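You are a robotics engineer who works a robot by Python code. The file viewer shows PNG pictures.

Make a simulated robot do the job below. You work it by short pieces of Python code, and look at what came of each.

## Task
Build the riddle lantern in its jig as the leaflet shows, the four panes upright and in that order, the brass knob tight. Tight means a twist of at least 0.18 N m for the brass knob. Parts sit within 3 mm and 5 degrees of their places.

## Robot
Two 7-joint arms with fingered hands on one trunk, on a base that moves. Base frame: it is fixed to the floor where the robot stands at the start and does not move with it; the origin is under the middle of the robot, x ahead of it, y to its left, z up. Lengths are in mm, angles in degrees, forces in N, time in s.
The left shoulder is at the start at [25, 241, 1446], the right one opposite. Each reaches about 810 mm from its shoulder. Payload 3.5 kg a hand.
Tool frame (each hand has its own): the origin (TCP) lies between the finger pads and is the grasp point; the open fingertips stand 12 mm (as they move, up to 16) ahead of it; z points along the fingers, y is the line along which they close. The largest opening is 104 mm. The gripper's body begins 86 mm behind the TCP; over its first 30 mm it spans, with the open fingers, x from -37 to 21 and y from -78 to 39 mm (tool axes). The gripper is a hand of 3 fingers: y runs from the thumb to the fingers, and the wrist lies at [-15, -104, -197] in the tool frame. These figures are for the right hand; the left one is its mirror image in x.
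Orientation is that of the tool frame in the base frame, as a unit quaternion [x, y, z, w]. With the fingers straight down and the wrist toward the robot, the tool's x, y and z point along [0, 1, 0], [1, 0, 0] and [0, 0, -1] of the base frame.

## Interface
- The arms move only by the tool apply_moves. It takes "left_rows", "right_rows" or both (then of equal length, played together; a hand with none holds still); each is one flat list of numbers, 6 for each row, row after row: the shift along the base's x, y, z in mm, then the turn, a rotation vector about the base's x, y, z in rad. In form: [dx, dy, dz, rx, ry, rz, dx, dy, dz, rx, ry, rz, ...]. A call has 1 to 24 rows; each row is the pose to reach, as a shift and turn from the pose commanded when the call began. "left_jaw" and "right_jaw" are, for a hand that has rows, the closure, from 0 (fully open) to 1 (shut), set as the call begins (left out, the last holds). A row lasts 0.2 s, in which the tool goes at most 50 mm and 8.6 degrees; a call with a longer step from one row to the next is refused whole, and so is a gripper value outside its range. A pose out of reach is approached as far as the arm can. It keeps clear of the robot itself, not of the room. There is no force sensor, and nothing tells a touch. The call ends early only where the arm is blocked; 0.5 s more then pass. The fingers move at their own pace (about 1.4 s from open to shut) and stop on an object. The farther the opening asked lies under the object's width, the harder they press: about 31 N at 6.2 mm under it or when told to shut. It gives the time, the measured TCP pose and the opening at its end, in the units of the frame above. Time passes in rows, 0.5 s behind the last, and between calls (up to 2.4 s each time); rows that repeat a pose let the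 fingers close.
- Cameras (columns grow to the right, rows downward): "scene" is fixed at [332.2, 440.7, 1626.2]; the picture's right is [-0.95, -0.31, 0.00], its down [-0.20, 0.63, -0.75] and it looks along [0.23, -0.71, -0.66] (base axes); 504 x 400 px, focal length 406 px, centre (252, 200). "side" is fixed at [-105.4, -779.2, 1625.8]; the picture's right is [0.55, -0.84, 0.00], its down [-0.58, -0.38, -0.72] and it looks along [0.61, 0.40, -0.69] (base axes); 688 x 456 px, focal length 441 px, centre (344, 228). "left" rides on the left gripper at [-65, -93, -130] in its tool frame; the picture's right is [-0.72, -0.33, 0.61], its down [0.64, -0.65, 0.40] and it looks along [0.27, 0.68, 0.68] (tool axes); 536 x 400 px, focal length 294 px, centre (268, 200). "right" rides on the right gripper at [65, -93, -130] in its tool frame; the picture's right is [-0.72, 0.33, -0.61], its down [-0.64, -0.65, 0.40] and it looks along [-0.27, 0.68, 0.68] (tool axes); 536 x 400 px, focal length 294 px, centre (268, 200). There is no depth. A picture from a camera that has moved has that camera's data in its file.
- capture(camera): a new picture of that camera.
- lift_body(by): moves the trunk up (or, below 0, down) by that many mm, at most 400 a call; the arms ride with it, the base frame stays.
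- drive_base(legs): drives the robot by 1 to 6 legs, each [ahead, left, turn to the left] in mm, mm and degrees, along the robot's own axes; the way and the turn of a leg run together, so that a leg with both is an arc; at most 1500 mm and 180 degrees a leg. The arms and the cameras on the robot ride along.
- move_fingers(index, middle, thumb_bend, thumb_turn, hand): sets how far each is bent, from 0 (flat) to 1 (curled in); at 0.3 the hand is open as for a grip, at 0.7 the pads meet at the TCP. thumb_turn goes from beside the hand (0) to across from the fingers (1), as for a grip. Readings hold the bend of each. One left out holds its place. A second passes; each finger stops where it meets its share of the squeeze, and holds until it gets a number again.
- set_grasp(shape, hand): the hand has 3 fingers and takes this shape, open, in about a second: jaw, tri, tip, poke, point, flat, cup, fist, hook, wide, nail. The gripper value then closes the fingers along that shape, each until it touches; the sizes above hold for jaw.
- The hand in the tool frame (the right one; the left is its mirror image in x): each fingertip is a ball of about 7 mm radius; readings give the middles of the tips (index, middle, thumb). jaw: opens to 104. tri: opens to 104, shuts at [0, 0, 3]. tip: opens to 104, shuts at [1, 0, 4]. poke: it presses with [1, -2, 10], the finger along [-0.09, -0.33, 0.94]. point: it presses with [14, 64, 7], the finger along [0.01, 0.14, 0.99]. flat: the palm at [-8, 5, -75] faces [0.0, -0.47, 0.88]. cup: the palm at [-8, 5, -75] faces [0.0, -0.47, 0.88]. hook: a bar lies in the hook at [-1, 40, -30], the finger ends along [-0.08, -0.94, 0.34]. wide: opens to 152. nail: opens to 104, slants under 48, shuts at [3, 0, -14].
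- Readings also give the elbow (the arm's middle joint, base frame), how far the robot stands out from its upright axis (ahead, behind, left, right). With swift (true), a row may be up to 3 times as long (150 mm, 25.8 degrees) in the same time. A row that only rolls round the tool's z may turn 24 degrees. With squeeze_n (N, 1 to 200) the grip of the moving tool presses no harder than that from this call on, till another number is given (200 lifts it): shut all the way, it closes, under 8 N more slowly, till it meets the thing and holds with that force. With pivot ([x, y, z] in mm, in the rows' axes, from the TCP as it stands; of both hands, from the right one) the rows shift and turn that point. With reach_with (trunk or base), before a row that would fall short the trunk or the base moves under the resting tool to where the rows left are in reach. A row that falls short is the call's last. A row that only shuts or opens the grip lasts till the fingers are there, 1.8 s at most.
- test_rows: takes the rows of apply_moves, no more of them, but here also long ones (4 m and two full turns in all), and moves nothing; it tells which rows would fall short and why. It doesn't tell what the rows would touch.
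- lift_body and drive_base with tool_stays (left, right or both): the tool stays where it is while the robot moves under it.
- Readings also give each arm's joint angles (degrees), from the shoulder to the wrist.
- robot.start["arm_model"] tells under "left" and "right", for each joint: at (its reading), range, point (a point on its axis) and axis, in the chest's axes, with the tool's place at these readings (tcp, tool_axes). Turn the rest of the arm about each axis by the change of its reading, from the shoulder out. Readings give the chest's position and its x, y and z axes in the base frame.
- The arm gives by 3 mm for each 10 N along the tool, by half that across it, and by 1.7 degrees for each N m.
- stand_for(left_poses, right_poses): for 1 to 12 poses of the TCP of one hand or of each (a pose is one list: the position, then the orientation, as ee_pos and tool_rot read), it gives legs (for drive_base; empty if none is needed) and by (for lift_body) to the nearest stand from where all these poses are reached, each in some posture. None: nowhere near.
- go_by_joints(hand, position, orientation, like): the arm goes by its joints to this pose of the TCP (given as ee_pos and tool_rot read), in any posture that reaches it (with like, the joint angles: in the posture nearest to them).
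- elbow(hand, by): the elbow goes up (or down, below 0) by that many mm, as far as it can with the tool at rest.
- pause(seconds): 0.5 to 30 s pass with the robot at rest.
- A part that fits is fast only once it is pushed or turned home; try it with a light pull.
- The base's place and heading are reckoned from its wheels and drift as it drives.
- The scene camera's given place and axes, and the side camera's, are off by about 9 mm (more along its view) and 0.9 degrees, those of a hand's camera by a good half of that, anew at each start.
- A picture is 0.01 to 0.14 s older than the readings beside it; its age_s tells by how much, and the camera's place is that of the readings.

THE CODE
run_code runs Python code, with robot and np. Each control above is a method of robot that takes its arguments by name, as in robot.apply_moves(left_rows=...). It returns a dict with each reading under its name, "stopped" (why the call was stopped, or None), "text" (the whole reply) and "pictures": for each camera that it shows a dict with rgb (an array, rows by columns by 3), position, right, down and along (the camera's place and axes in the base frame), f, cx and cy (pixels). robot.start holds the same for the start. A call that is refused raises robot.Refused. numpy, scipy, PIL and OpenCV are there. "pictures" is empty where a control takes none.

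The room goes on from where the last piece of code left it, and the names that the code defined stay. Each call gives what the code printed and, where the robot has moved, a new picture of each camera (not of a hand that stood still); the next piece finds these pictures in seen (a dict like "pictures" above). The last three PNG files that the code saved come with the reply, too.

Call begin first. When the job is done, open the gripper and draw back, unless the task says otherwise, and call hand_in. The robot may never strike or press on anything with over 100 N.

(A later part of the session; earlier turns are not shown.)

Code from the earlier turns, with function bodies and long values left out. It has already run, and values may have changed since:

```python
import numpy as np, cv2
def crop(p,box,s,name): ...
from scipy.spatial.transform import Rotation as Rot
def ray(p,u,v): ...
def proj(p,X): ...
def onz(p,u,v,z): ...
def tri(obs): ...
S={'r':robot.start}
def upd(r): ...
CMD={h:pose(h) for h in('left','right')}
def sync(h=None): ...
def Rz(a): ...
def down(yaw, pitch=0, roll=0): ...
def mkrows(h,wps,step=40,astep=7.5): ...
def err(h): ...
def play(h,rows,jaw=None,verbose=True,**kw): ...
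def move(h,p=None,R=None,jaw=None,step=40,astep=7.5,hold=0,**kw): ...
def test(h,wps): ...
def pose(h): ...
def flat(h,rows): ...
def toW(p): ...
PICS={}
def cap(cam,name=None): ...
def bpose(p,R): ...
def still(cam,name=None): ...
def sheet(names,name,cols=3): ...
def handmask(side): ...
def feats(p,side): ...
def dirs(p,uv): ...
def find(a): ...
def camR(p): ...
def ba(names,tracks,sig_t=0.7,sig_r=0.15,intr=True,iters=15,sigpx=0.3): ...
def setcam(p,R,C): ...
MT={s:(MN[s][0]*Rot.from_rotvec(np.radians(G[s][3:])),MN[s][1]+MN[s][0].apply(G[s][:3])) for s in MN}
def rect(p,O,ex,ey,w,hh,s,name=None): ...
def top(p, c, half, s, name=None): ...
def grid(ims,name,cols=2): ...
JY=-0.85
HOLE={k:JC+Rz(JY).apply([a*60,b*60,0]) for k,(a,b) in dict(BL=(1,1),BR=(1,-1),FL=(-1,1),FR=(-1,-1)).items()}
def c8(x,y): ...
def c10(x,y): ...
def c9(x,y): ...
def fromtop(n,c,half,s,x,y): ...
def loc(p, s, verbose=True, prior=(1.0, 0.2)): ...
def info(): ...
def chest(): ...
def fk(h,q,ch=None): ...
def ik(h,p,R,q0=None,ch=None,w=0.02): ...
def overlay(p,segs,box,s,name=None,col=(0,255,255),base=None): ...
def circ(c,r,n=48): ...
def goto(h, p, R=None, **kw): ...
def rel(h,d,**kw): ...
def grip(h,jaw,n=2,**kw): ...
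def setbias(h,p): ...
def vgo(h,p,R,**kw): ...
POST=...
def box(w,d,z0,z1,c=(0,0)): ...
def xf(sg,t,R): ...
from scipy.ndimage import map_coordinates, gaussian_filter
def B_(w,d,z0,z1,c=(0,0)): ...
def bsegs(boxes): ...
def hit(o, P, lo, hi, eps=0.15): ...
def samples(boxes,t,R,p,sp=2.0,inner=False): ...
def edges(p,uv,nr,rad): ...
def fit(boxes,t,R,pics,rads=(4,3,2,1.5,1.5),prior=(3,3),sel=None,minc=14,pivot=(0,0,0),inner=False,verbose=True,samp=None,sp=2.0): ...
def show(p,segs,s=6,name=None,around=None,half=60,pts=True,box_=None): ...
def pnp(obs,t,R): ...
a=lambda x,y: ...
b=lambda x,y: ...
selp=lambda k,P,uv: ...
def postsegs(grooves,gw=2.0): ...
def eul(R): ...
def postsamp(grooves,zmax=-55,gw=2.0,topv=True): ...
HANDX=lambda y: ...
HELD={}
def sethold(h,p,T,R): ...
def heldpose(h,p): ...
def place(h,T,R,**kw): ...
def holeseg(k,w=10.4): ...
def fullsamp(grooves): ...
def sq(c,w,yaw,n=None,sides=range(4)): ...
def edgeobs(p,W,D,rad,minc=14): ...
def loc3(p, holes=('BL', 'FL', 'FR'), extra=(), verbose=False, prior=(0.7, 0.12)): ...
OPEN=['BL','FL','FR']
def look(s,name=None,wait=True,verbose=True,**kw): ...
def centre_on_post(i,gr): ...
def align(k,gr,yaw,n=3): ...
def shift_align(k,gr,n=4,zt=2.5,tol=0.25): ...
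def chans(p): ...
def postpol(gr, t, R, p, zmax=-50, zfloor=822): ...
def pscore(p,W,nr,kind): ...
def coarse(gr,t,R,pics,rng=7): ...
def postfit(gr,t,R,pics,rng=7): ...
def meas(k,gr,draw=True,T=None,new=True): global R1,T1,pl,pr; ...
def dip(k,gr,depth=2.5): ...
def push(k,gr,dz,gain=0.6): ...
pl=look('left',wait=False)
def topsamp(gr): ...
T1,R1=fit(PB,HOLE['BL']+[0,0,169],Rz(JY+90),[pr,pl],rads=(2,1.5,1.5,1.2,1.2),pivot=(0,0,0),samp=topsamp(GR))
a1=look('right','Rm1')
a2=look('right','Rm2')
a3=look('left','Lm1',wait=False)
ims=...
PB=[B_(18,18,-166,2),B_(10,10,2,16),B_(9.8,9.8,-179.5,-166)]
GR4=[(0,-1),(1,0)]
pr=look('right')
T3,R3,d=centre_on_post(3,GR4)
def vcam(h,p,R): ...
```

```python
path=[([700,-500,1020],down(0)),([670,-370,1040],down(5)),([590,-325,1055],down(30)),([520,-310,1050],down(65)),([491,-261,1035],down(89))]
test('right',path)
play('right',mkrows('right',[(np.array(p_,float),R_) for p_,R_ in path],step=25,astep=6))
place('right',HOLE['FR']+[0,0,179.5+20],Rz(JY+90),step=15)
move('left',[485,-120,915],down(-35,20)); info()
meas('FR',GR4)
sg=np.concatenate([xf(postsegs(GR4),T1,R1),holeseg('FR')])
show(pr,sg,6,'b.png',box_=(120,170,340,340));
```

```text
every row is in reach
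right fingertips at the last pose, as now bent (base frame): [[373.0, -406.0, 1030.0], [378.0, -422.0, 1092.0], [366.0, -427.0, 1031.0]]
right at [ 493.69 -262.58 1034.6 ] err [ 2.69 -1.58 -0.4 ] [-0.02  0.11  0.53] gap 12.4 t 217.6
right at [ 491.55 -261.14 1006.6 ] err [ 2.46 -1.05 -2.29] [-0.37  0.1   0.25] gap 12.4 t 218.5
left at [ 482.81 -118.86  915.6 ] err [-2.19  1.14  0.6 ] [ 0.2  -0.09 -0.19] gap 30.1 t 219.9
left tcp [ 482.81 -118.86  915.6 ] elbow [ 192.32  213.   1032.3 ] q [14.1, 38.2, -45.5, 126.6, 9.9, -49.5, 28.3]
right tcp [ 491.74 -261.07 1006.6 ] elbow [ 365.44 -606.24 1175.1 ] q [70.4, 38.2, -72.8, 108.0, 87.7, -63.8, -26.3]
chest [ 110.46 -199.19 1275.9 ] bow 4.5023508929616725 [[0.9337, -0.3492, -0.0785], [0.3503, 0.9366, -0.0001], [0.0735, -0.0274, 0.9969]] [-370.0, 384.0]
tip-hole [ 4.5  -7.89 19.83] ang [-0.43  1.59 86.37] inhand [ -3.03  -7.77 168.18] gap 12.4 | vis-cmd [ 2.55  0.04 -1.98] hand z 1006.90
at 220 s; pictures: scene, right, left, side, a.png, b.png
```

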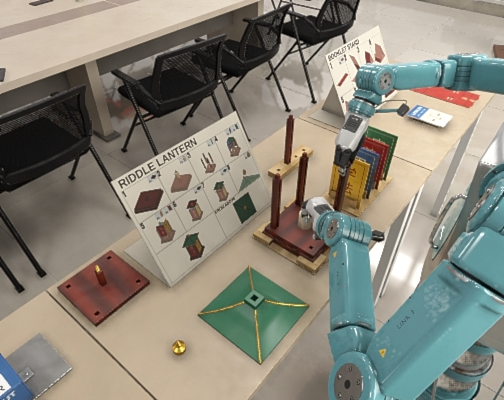

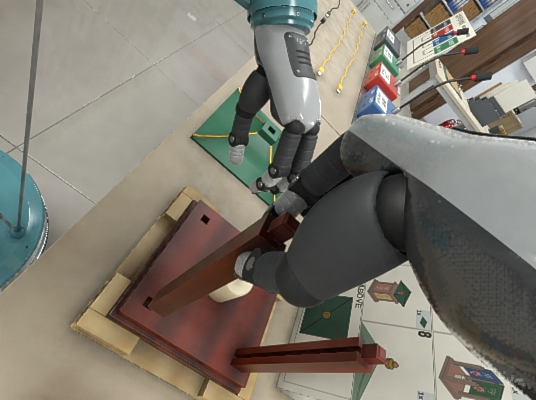

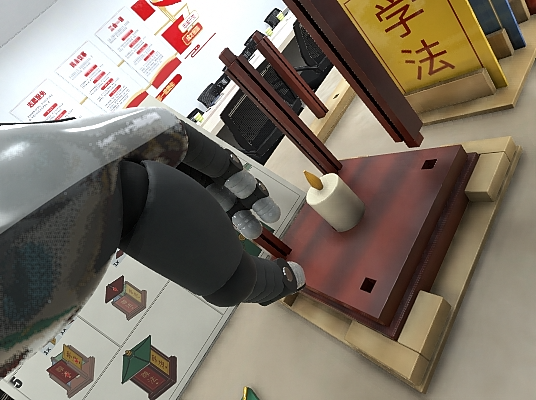

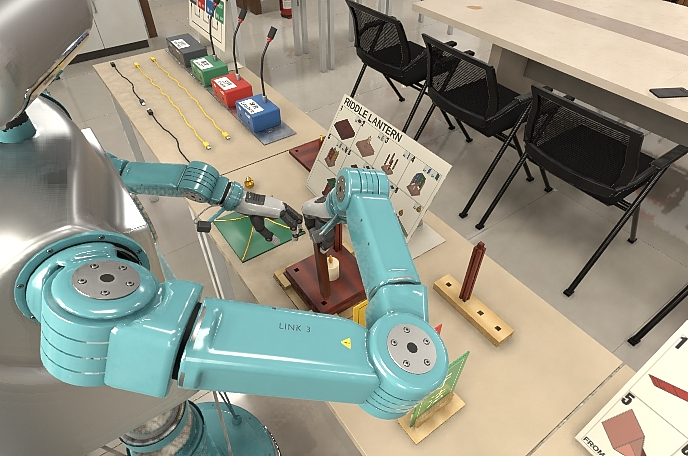

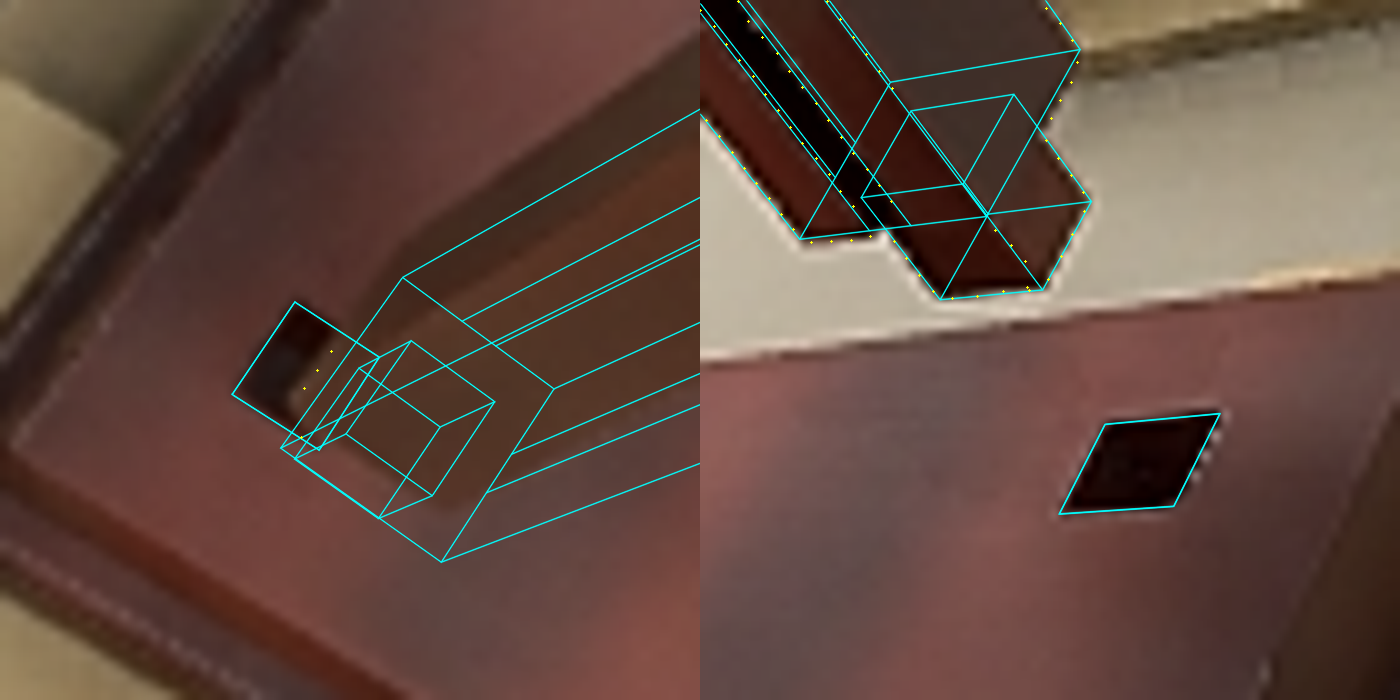

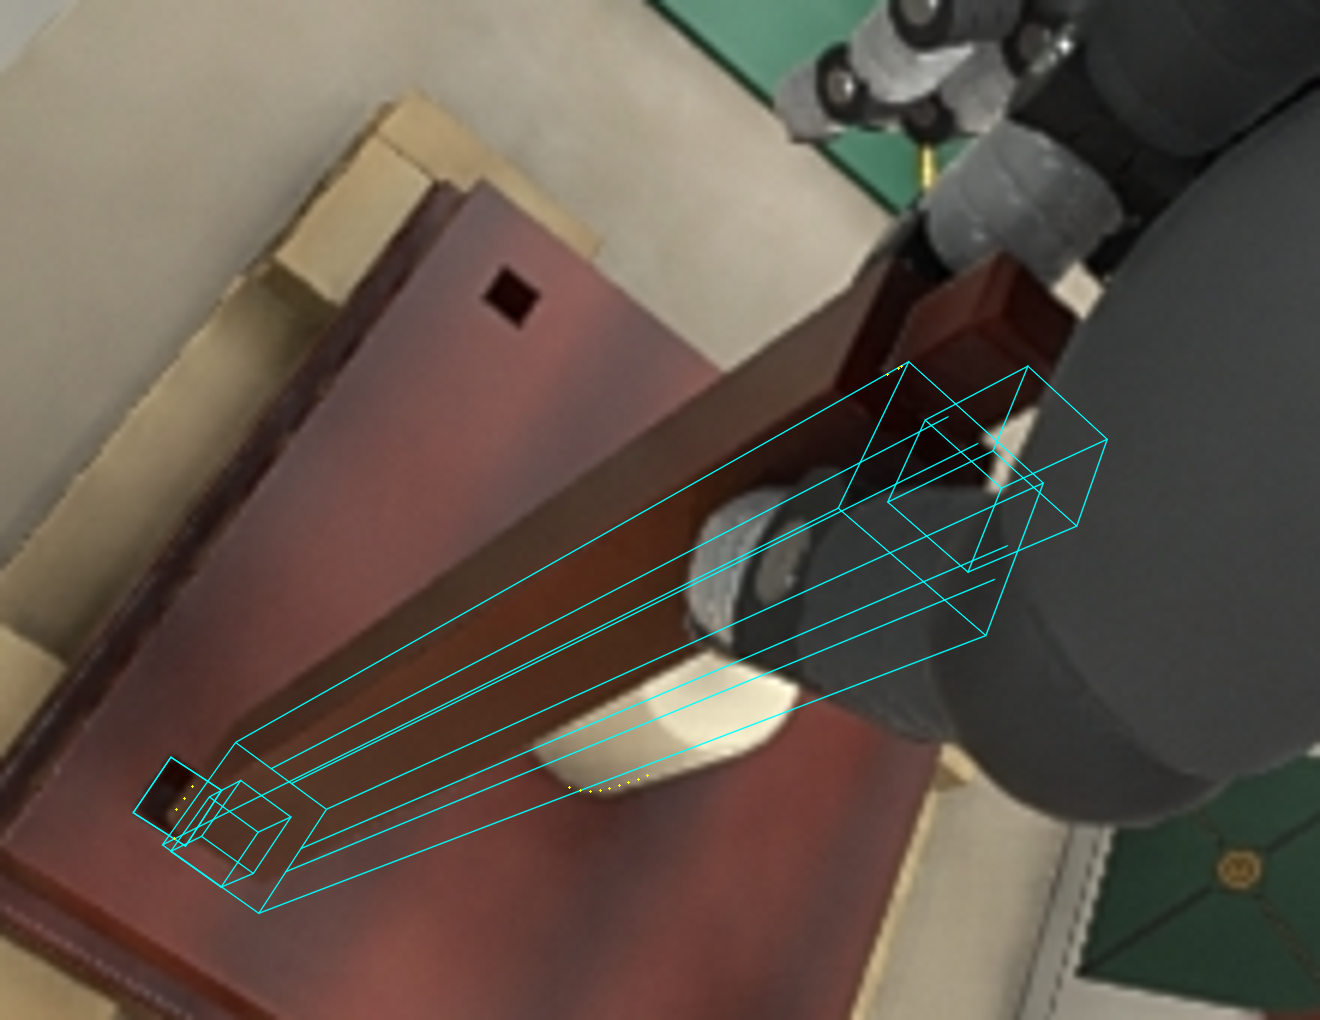

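```python
def cgrad(p,a_,b_):
    if 'fl' not in p: p['fl']=gaussian_filter(p['rgb'].astype(np.float32),(0.6,0.6,0))
    d=[map_coordinates(p['fl'][...,c],[b_[...,1],b_[...,0]],order=1,mode='nearest')-map_coordinates(p['fl'][...,c],[a_[...,1],a_[...,0]],order=1,mode='nearest') for c in range(3)]
    return np.sqrt(d[0]**2+d[1]**2+d[2]**2)
def pscore(p,W,nr,kind):
    uv=proj(p,W)-0.5; m=kind==0
    sc=(0.25*np.log1p(cgrad(p,uv[...,m,:]+0.7*nr[m],uv[...,m,:]-0.7*nr[m])/6)).sum(-1)
    m=kind==1
    if m.any():
        a_=uv[...,m,:]+0.7*nr[m];b_=uv[...,m,:]-0.7*nr[m];c=chans(p)[1]
        d=map_coordinates(c,[b_[...,1],b_[...,0]],order=1,mode='nearest')-map_coordinates(c,[a_[...,1],a_[...,0]],order=1,mode='nearest')
        sc=sc+np.clip(d,-0.5,0.7).sum(-1)
    return sc
def postfit(gr,t,R,pics,rng=5):
    t,R,x=coarse(gr,t,R,pics,rng)
    s0=postsamp(gr,gw=1.85)
    def sm(t,R,p):
        P,D=s0(t,R,p);ok=(t+R.apply(P))[:,2]>np.where(P[:,2]<-166.01,822,800);return P[ok],D[ok]
    return fit(PB,t,R,pics,rads=(1.3,1.3,1.2),pivot=(0,0,-166),samp=sm,prior=((2,2,1),3),verbose=False,minc=6)
def zp(p,around,half,s):
    c=proj(p,around);o=np.array([int(c[0]-half),int(c[1]-half)]); return lambda x,y:o+np.array([x,y])/s
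ar=zp(pr,HOLE['FR']+[0,0,15],35,10);al=zp(pl,HOLE['FR']+[0,0,15],35,10);ab=lambda x,y:(120+x/6,170+y/6)
ob=[(pr,[9,9,2],ab(895,260)),(pr,[-9,9,2],ab(835,385)),(pr,[-9,9,-166],ar(295,395)),(pr,[-9,-9,-166],ar(440,512)),(pr,[9,9,-166],ar(400,243))]
ob+=[(pl,P_,proj(pl,T1+R1.apply(P_))) for P_ in([9,9,-166],[9,-9,-166],[-9,9,-166],[0,0,-60])]
T1,R1=pnp(ob,T1,R1)
meas('FR',GR4,new=False,T=(T1,R1))
sg=np.concatenate([xf(postsegs(GR4),T1,R1),holeseg('FR')])
show(pr,sg,6,'b.png',box_=(120,170,340,340));
```

```text
pnp res 1.150666148369055
tip-hole [ 2.7  -5.98 21.91] ang [-2.04  3.14 86.62] inhand [ -1.23  -5.9  166.07] gap 12.4 | vis-cmd [ 2.55  0.04 -1.98] hand z 1006.90
at 220 s; pictures: a.png, b.png
```

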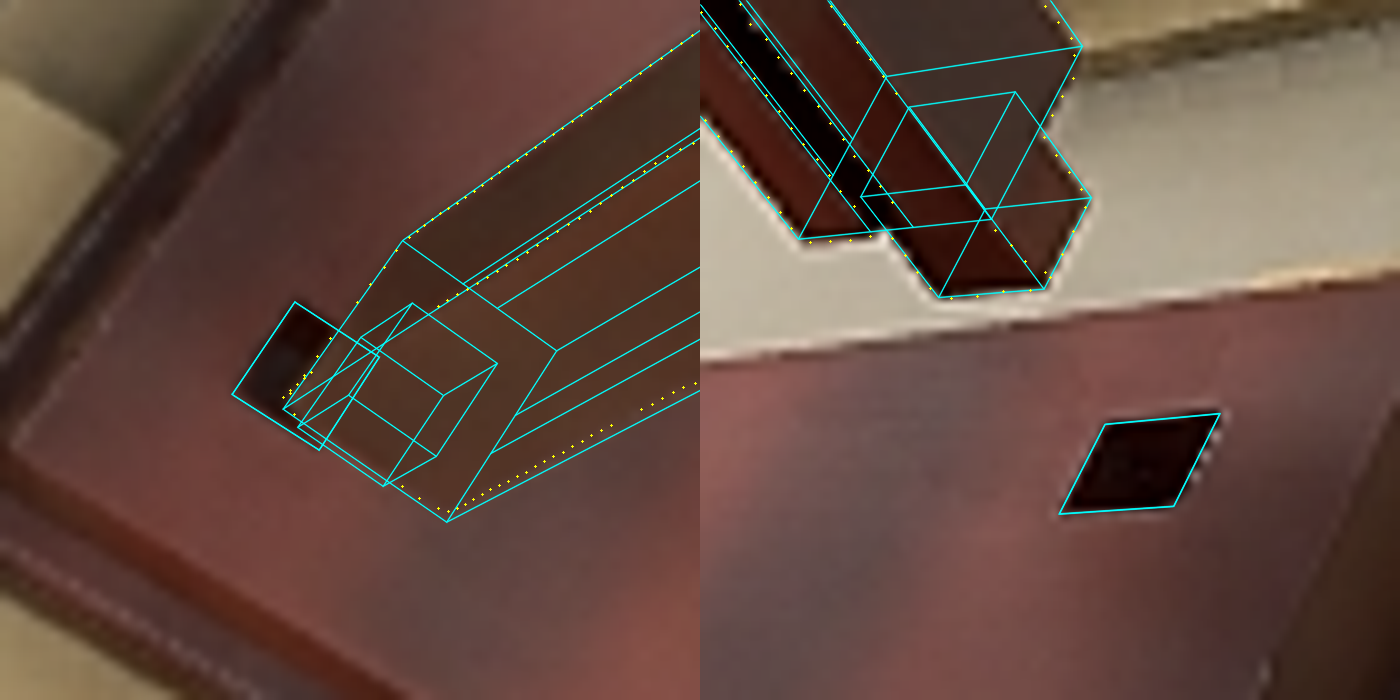

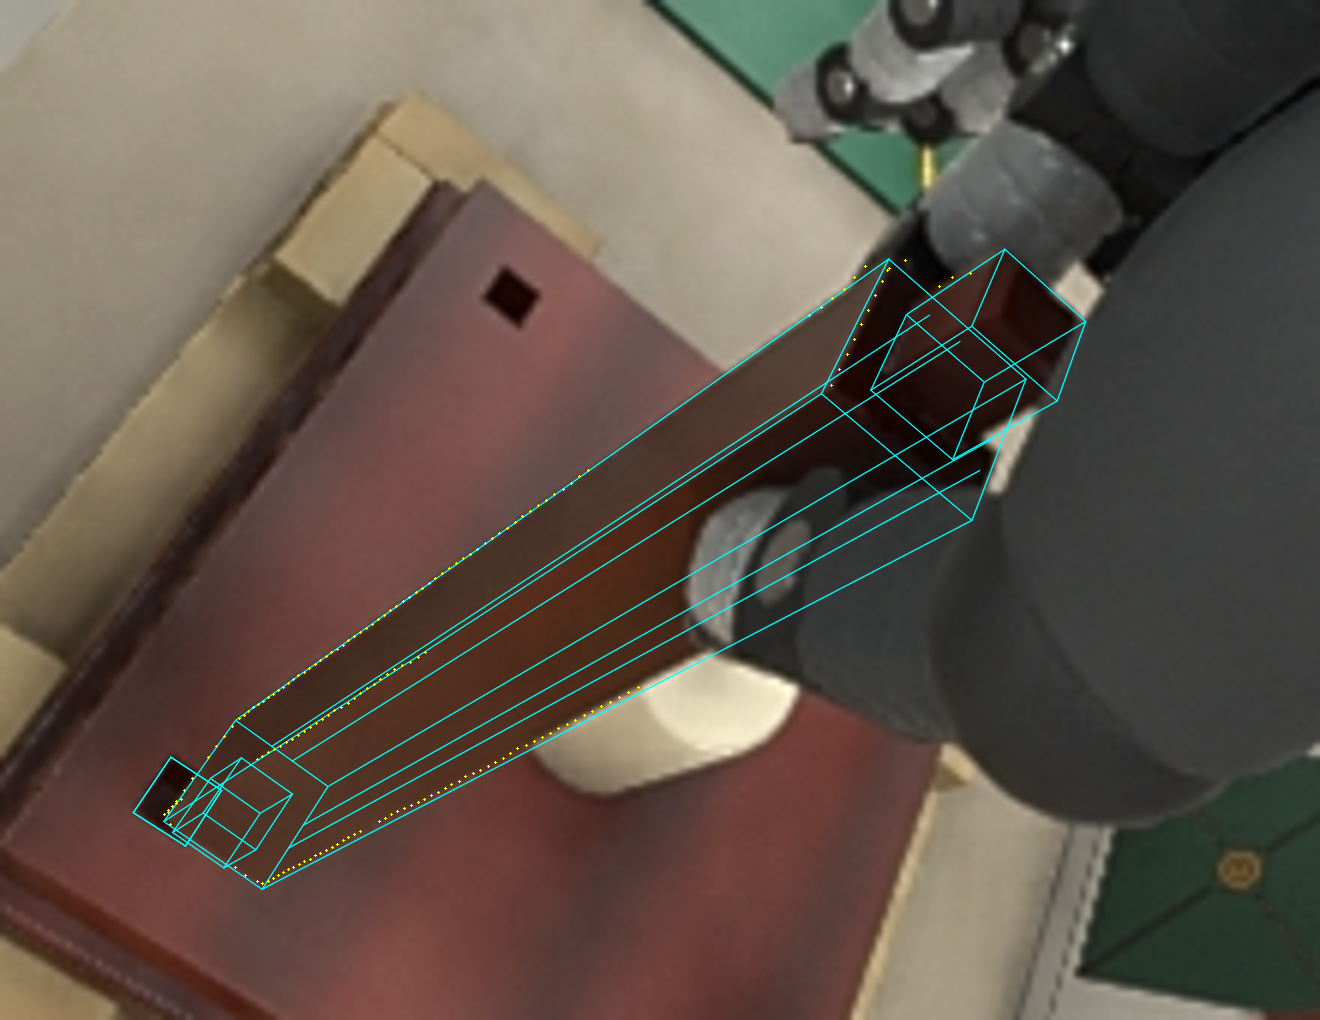

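```python
sethold('right',pr,T1,R1)
place('right',HOLE['FR']+[0,0,179.5+6],Rz(JY+90),step=6,astep=1.5,verbose=False)
meas('FR',GR4)
sethold('right',pr,T1,R1)
place('right',HOLE['FR']+[0,0,179.5+4],Rz(JY+90),step=6,astep=1.5,verbose=False)
meas('FR',GR4)
sg=np.concatenate([xf(postsegs(GR4),T1,R1),holeseg('FR')])
show(pr,sg,6,'b.png',box_=(120,170,340,340));
```

```text
tip-hole [0.2  0.08 5.63] ang [-0.06  0.21 84.93] inhand [ -0.59  -5.78 166.22] gap 12.5 | vis-cmd [ 3.16  0.5  -2.21] hand z 990.92
tip-hole [-0.59  0.61  3.89] ang [ 0.29 -0.33 90.66] inhand [ -0.29  -5.99 165.89] gap 12.4 | vis-cmd [ 2.99  0.33 -2.67] hand z 988.81
at 223 s; pictures: scene, right, side, a.png, b.png
```

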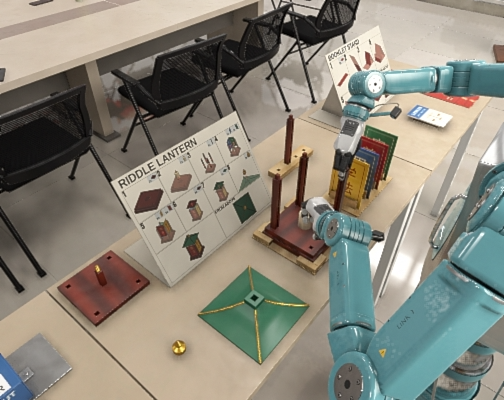

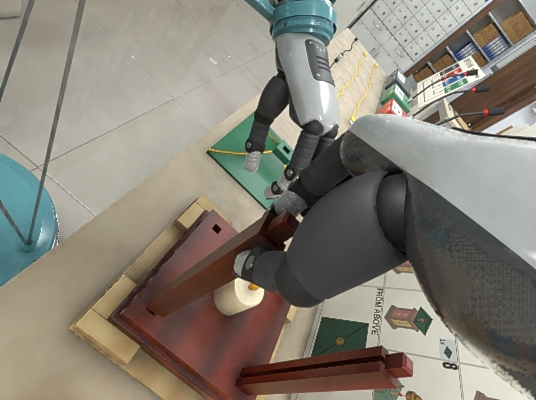

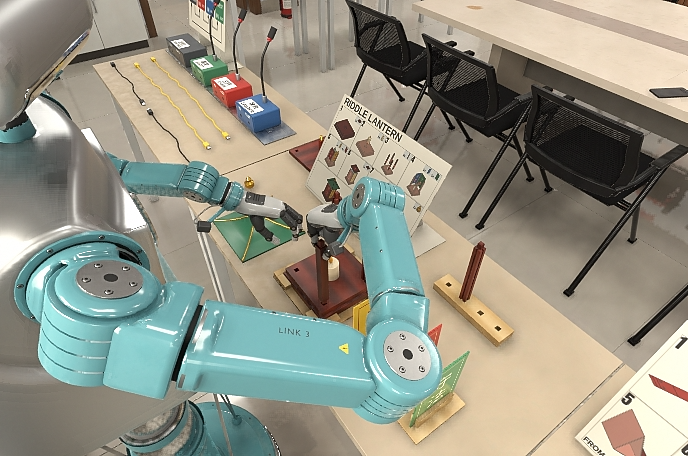

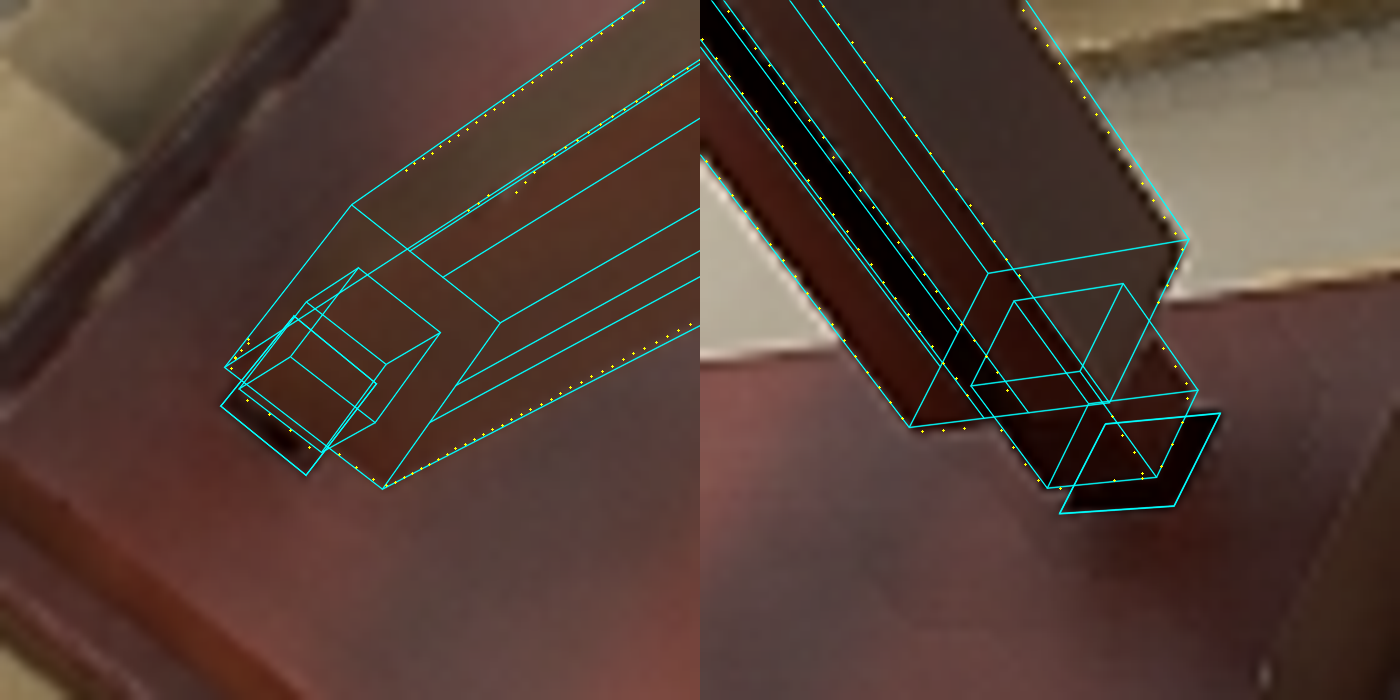

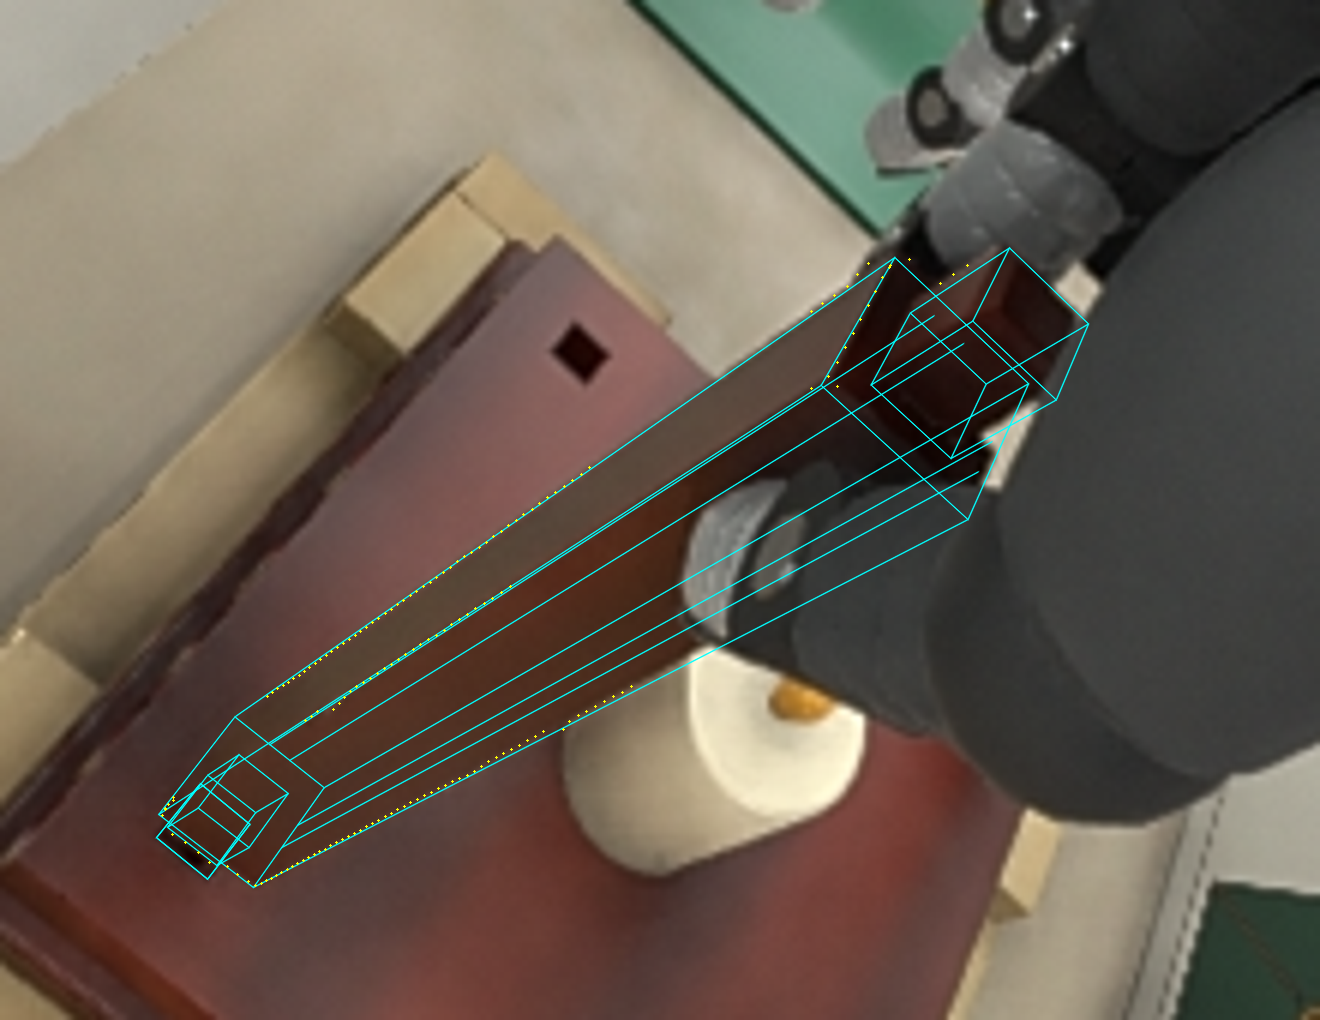

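```python
d=dip('FR',GR4)
if d[2]<-1.3 and np.linalg.norm(d[:2])<0.9:
    for dz in(3,4,3): 
        push('FR',GR4,dz)
        if (pr['vt'][0]-CMD['right'][0])[2]>0.5: break
```

```text
tip-hole [-0.24 -0.3  -0.96] ang [ 0.12  0.01 90.76] inhand [ -0.45  -6.77 164.94] gap 12.4 | vis-cmd [ 2.44  0.98 -2.03] hand z 983.06
at 225 s; pictures: scene, right, side, a.png
```

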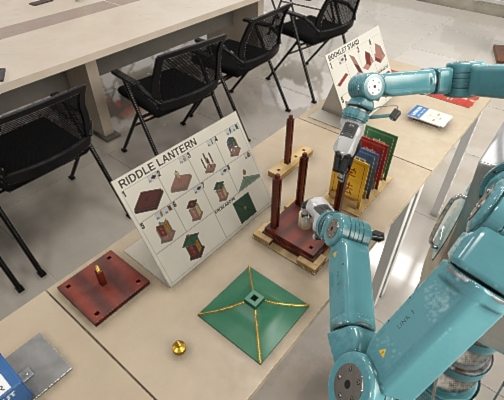

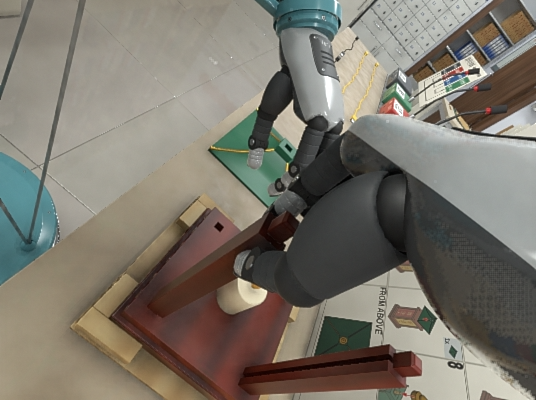

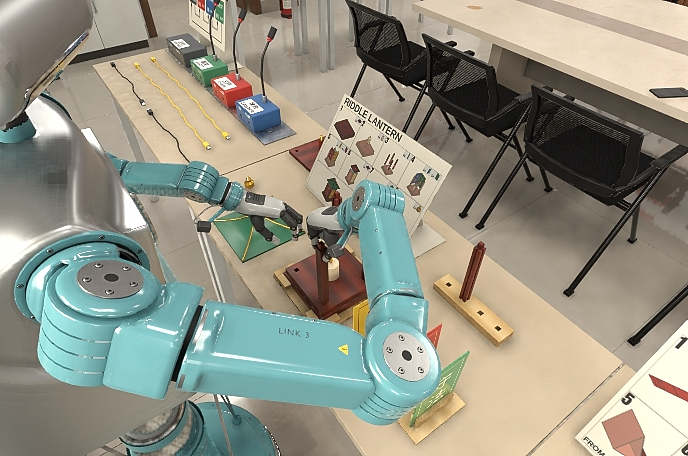

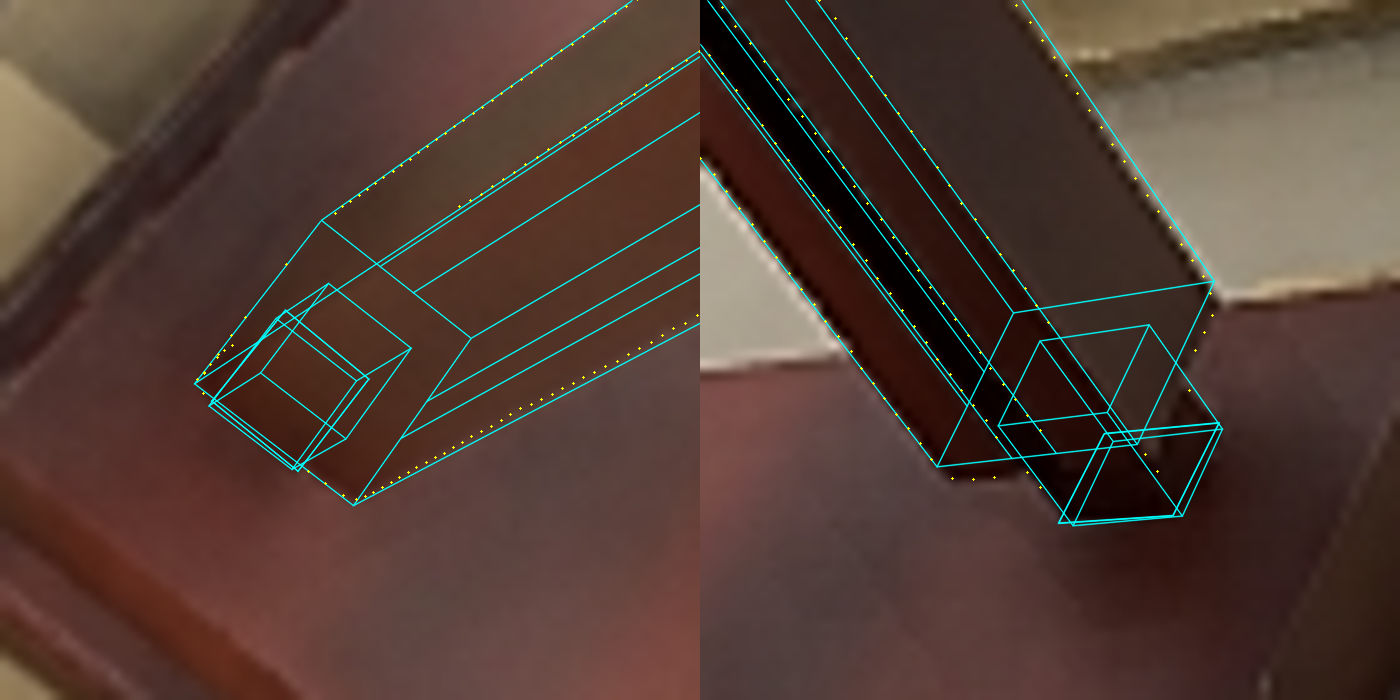

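```python
PB=[B_(18,18,-166,3.3),B_(10,10,3.3,17.3),B_(9.8,9.8,-179.5,-166)]
meas('FR',GR4,new=False,T=(T1-[0,0,1.4],R1),draw=False)
for dz in(3,4,3,2,2,2):
    push('FR',GR4,dz)
    if (pr['vt'][0]-CMD['right'][0])[2]>2.2: break
```

```text
tip-hole [-0.21 -0.31 -1.81] ang [ 0.09  0.03 90.8 ] inhand [ -0.51  -6.83 165.78] gap 12.4 | vis-cmd [ 2.44  0.98 -2.03] hand z 983.06
tip-hole [-0.49 -0.02 -5.87] ang [ 0.12  0.15 90.57] inhand [ -0.11  -7.07 165.7 ] gap 12.4 | vis-cmd [ 2.3   1.57 -3.16] hand z 978.93
tip-hole [-0.44 -0.18 -9.4 ] ang [ 0.5  -0.34 90.46] inhand [ -0.14  -5.98 165.87] gap 12.7 | vis-cmd [ 2.65  0.29 -2.59] hand z 975.51
tip-hole [ -0.37   0.04 -12.22] ang [ 0.27 -0.14 90.88] inhand [ -0.65  -6.59 166.03] gap 12.7 | vis-cmd [ 2.68  0.34 -2.2 ] hand z 972.90
tip-hole [ -0.49  -0.03 -12.37] ang [ 0.3   0.09 90.55] inhand [ -0.37  -7.19 166.13] gap 12.7 | vis-cmd [ 2.87  0.59 -0.22] hand z 972.88
tip-hole [ -0.31   0.01 -12.52] ang [ 0.2  -0.06 90.81] inhand [ -0.61  -7.28 165.95] gap 12.8 | vis-cmd [3.07 0.4  1.45] hand z 972.55
tip-hole [ -0.41  -0.03 -12.58] ang [ 0.18  0.34 90.79] inhand [ -0.2   -8.58 165.27] gap 12.5 | vis-cmd [3.05 1.4  2.78] hand z 971.88
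at 233 s; pictures: scene, right, side, a.png
```

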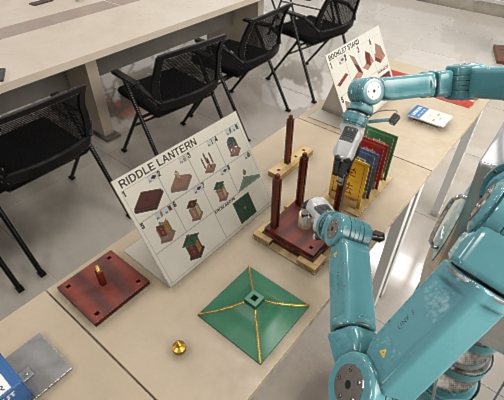

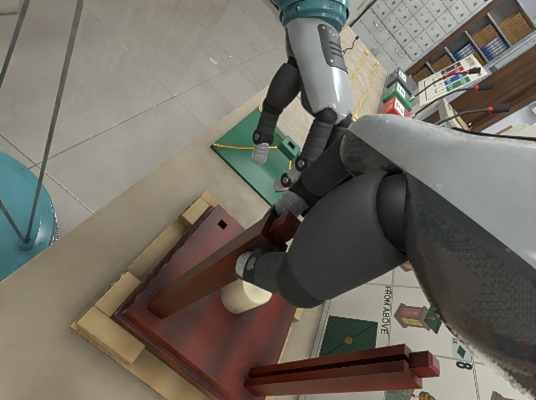

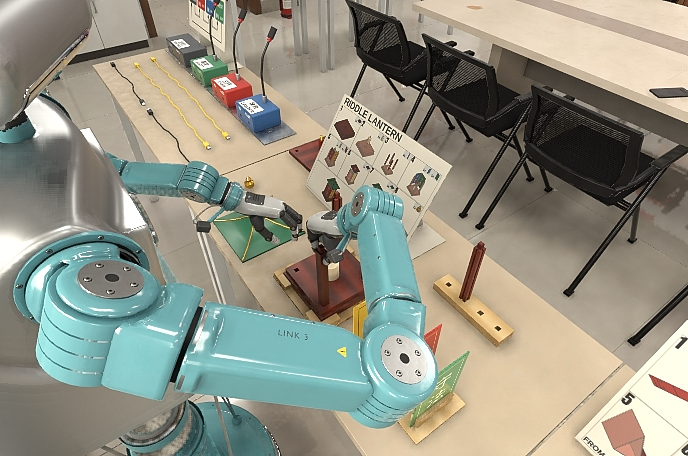

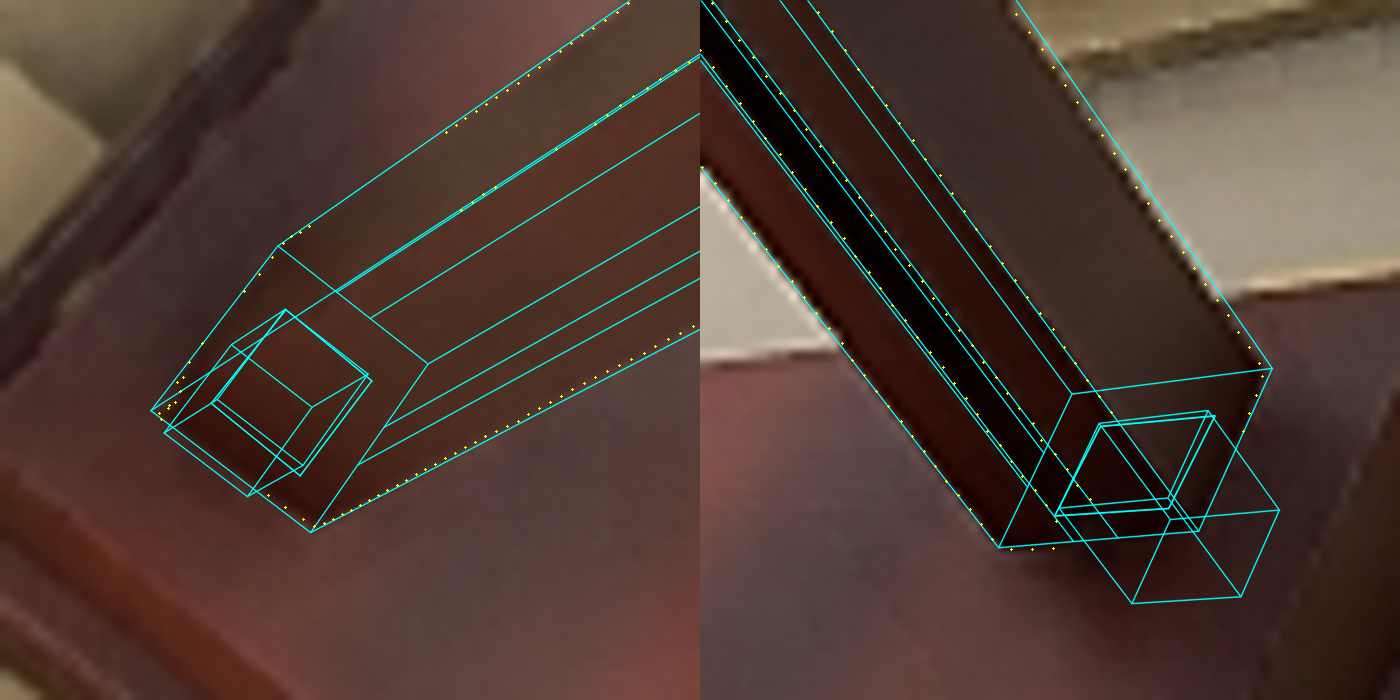

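```python
move('right',CMD['right'][0]+[0,0,4],Rz(-1)*CMD['right'][1],step=2,verbose=False)
grip('right',0.55,n=3)
rel('right',[0,0,75],step=15)
OPEN[:]=['FL']
move('left',[500,0,930],down(-45,20))
play('right',mkrows('right',[(np.array([560.,-330,1060]),down(45)),(np.array([700.,-420,1050]),down(0))],step=35))
for P_ in POST: P_[2]=966.3
vgo('right',[POST[1][0],POST[1][1],1030],down(-0.9))
pr=look('right');setbias('right',pr)
vgo('right',[POST[1][0]+0.5,POST[1][1],957],down(-0.9),step=20)
pr=look('right')
GR2=[(-1,0),(0,-1)]
T3,R3,d=centre_on_post(1,GR2)
show(pr,xf(postsegs(GR2),T3,R3),6,'b.png',box_=(120,170,340,340));
```

```text
right at [ 493.3  -263.26  971.6 ] err [ 2.2   0.44 -1.5 ] [-0.04  0.04  0.23] gap 48.1 t 235.3
tips [[-0.2, 31.4, 3.8], [-8.3, -4.3, -48.7], [0.3, -31.8, 3.3]] [0.51, 0.93, 0.51, 1.0]
right at [ 492.07 -265.11 1045.9 ] err [ 0.96 -1.41 -2.2 ] [-0.04  0.04  0.23] gap 47.3 t 236.7
left at [500.09   1.08 930.  ] err [ 0.09  1.08 -0.  ] [ 0.03 -0.13 -0.06] gap 30.1 t 238.1
right at [ 701.97 -422.41 1047.7 ] err [ 1.97 -2.41 -2.3 ] [0.07 0.51 0.2 ] gap 47.3 t 241.2
right at [ 766.18 -432.99 1025.7 ] err [ 0.25 -2.18 -2.85] [0.18 0.65 0.52] gap 47.3 t 242.1
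loc3 right pts 20 edge 0 / 0 dx [ 0.74 -0.28 -0.02  0.02 -0.02 -0.11] sd [0.39 0.48 0.66] | vis-cmd [ 1.54 -1.83 -2.39] [0.07 0.44 0.5 ]
right at [ 770.54 -428.06  957.9 ] err [ 2.58  0.51 -1.49] [0.3  0.56 0.35] gap 47.3 t 243.9
loc3 right pts 18 edge 0 / 0 dx [-0.05  0.12 -0.03  0.04 -0.01 -0.01] sd [0.44 0.63 0.54] | vis-cmd [ 1.67 -1.2  -1.9 ] [0.18 0.42 0.24]
fit n [368] inl 0.69 med 0.3 dx [ 1.53  1.08 -0.02 -0.56  0.33 -0.17] sd [0.26 0.16 0.2  0.05 0.08 0.29]
post-tcp [0.9  0.45 8.79]
at 244 s; pictures: scene, right, left, side, b.png
```

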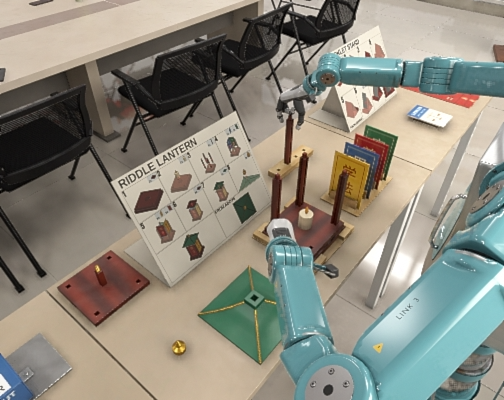

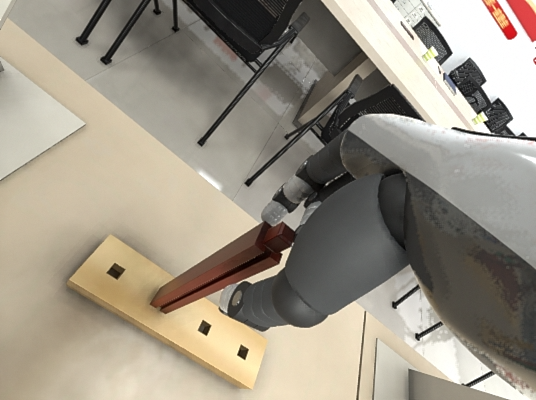

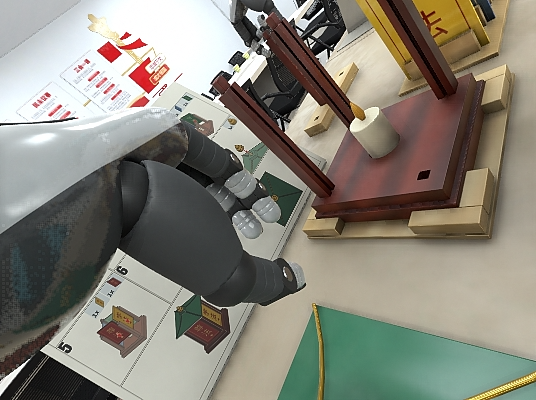

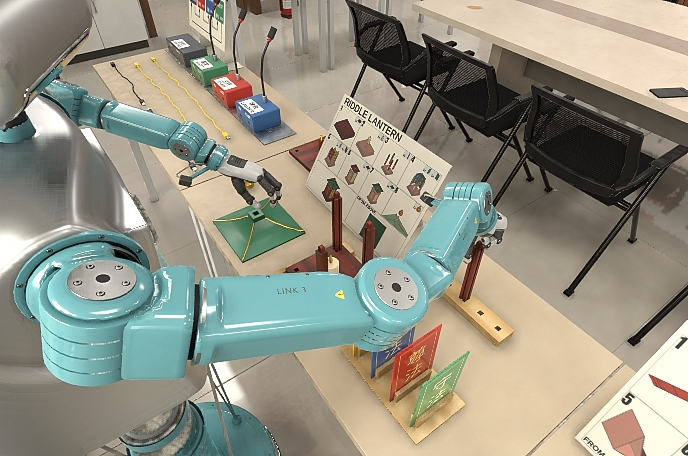

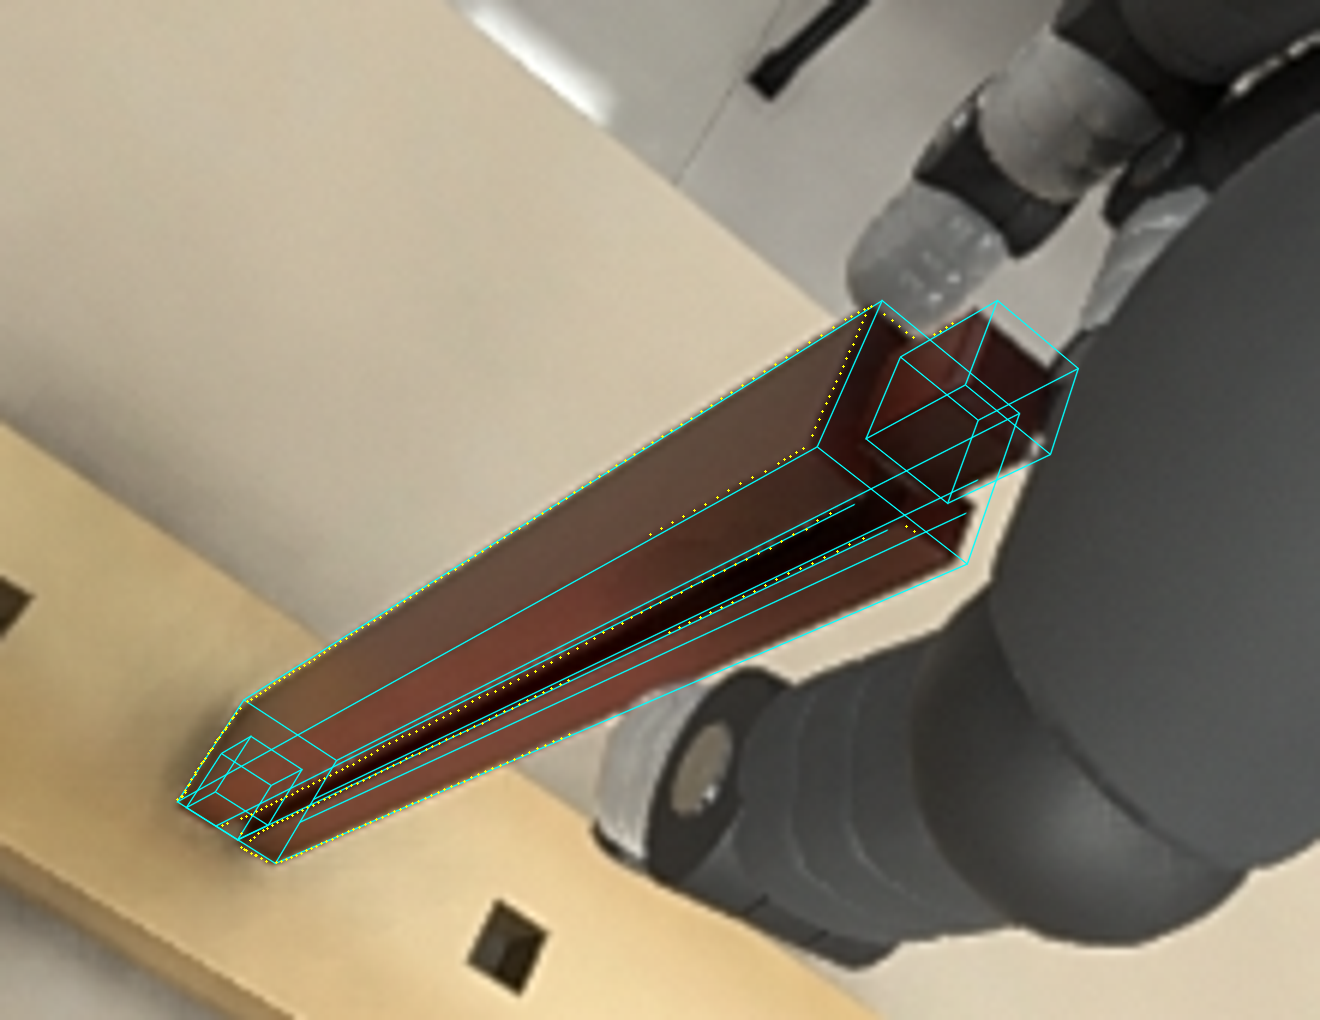

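```python
rel('right',[d[0]+0.2,d[1]+0.2,d[2]-10])
grip('right',0.72,n=2)
grip('right',1.0,n=5,squeeze_n=25)
pr=look('right')
T3,R3,d=centre_on_post(1,GR2); sethold('right',pr,T3,R3)
rel('right',[0,0,20],step=4)
rel('right',[0,0,35],step=15); print(S['r']['right_fingertips'],S['r']['right_finger_gap'])
path=[([670,-370,1050],down(5)),([590,-325,1085],down(30)),([552,-300,1090],down(50)),([548,-215,1090],down(75)),([493,-141,1085],down(89)),([493,-141,1040],down(89))]
r=test('right',path)
play('right',mkrows('right',[(np.array(p_,float),R_) for p_,R_ in path],step=25,astep=6))
place('right',HOLE['FL']+[0,0,179.5+20],Rz(JY+90),step=15)
move('left',[500,-25,915],down(-45,20)); info()
HELD['right']=(HELD['right'][0]+[0,1,0],Rot.from_euler('x',2,degrees=True)*HELD['right'][1])
meas('FL',GR2)
sg=np.concatenate([xf(postsegs(GR2),T1,R1),holeseg('FL')])
show(pr,sg,6,'b.png',box_=(120,170,340,340));
```

```text
right at [ 770.9  -428.46  956.5 ] err [ 1.83 -0.54 -1.68] [0.17 0.38 0.19] gap 47.3 t 245.0
right at [ 770.84 -428.59  956.4 ] err [ 1.78 -0.67 -1.78] [0.23 0.47 0.19] gap 30.2 t 246.6
tips [[0.2, 22.0, 3.7], [-9.1, -4.5, -47.1], [0.4, -22.5, 3.3]] [0.58, 0.93, 0.58, 1.0]
right at [ 770.93 -428.55  956.2 ] err [ 1.87 -0.64 -1.98] [0.23 0.47 0.19] gap 10.1 t 248.8
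tips [[0.9, 10.8, 3.2], [-8.4, -2.4, -57.6], [0.1, -11.1, 1.6]] [0.67, 1.0, 0.66, 1.0]
loc3 right pts 13 edge 0 / 0 dx [ 0.05  0.27 -0.28  0.08 -0.06 -0.02] sd [0.45 0.63 0.54] | vis-cmd [ 0.41  0.51 -1.1 ] [0.17 0.4  0.24]
fit n [256] inl 0.38 med 0.78 dx [ 0.24  0.04 -0.01 -0.05  0.02  0.13] sd [0.27 0.19 0.2  0.06 0.08 0.39]
post-tcp [-0.24 -2.96  9.22]
right at [ 770.13 -427.25  976.  ] err [ 1.07  0.66 -2.18] [0.23 0.47 0.19] gap 10.1 t 250.7
right at [ 770.66 -428.97 1010.  ] err [ 1.6  -1.06 -3.18] [0.23 0.47 0.19] gap 10.0 t 251.8
[[1.3, 11.0, 3.0], [-7.5, -2.7, -59.0], [1.4, -11.4, 1.7]] 10.0
every row is in reach
right fingertips at the last pose, as now bent (base frame): [[417.0, -295.0, 1034.0], [421.0, -311.0, 1096.0], [409.0, -315.0, 1036.0]]
right at [ 494.01 -140.09 1036.2 ] err [ 1.01  0.91 -3.8 ] [-0.36  0.06 -0.03] gap 10.0 t 257.6
right at [ 492.13 -142.49 1008.1 ] err [ 2.26 -0.71 -2.29] [-0.25  0.31  0.45] gap 10.0 t 258.7
left at [500.21 -22.77 914.9 ] err [ 0.21  2.23 -0.1 ] [ 0.12  0.19 -0.12] gap 30.1 t 259.3
left tcp [500.21 -22.77 914.9 ] elbow [ 201.97  296.07 1126.4 ] q [23.8, 61.9, -51.2, 119.1, 42.8, -23.8, 11.2]
right tcp [ 492.1 -142.4 1008.5] elbow [ 406.21 -505.3  1172.6 ] q [73.0, 17.8, -76.3, 96.6, 79.8, -63.1, -15.8]
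chest [ 109.57 -199.95 1277.3 ] bow 4.4563738325519555 [[0.9338, -0.3493, -0.0777], [0.3503, 0.9366, -0.0001], [0.0728, -0.0271, 0.997]] [-370.0, 384.0]
tip-hole [ 1.03 -5.28 19.58] ang [-1.54  1.35 89.68] inhand [ -1.17  -4.08 169.61] gap 10.0 | vis-cmd [ 2.94 -0.21 -2.22] hand z 1008.17
at 260 s; pictures: scene, right, left, side, a.png, b.png
```

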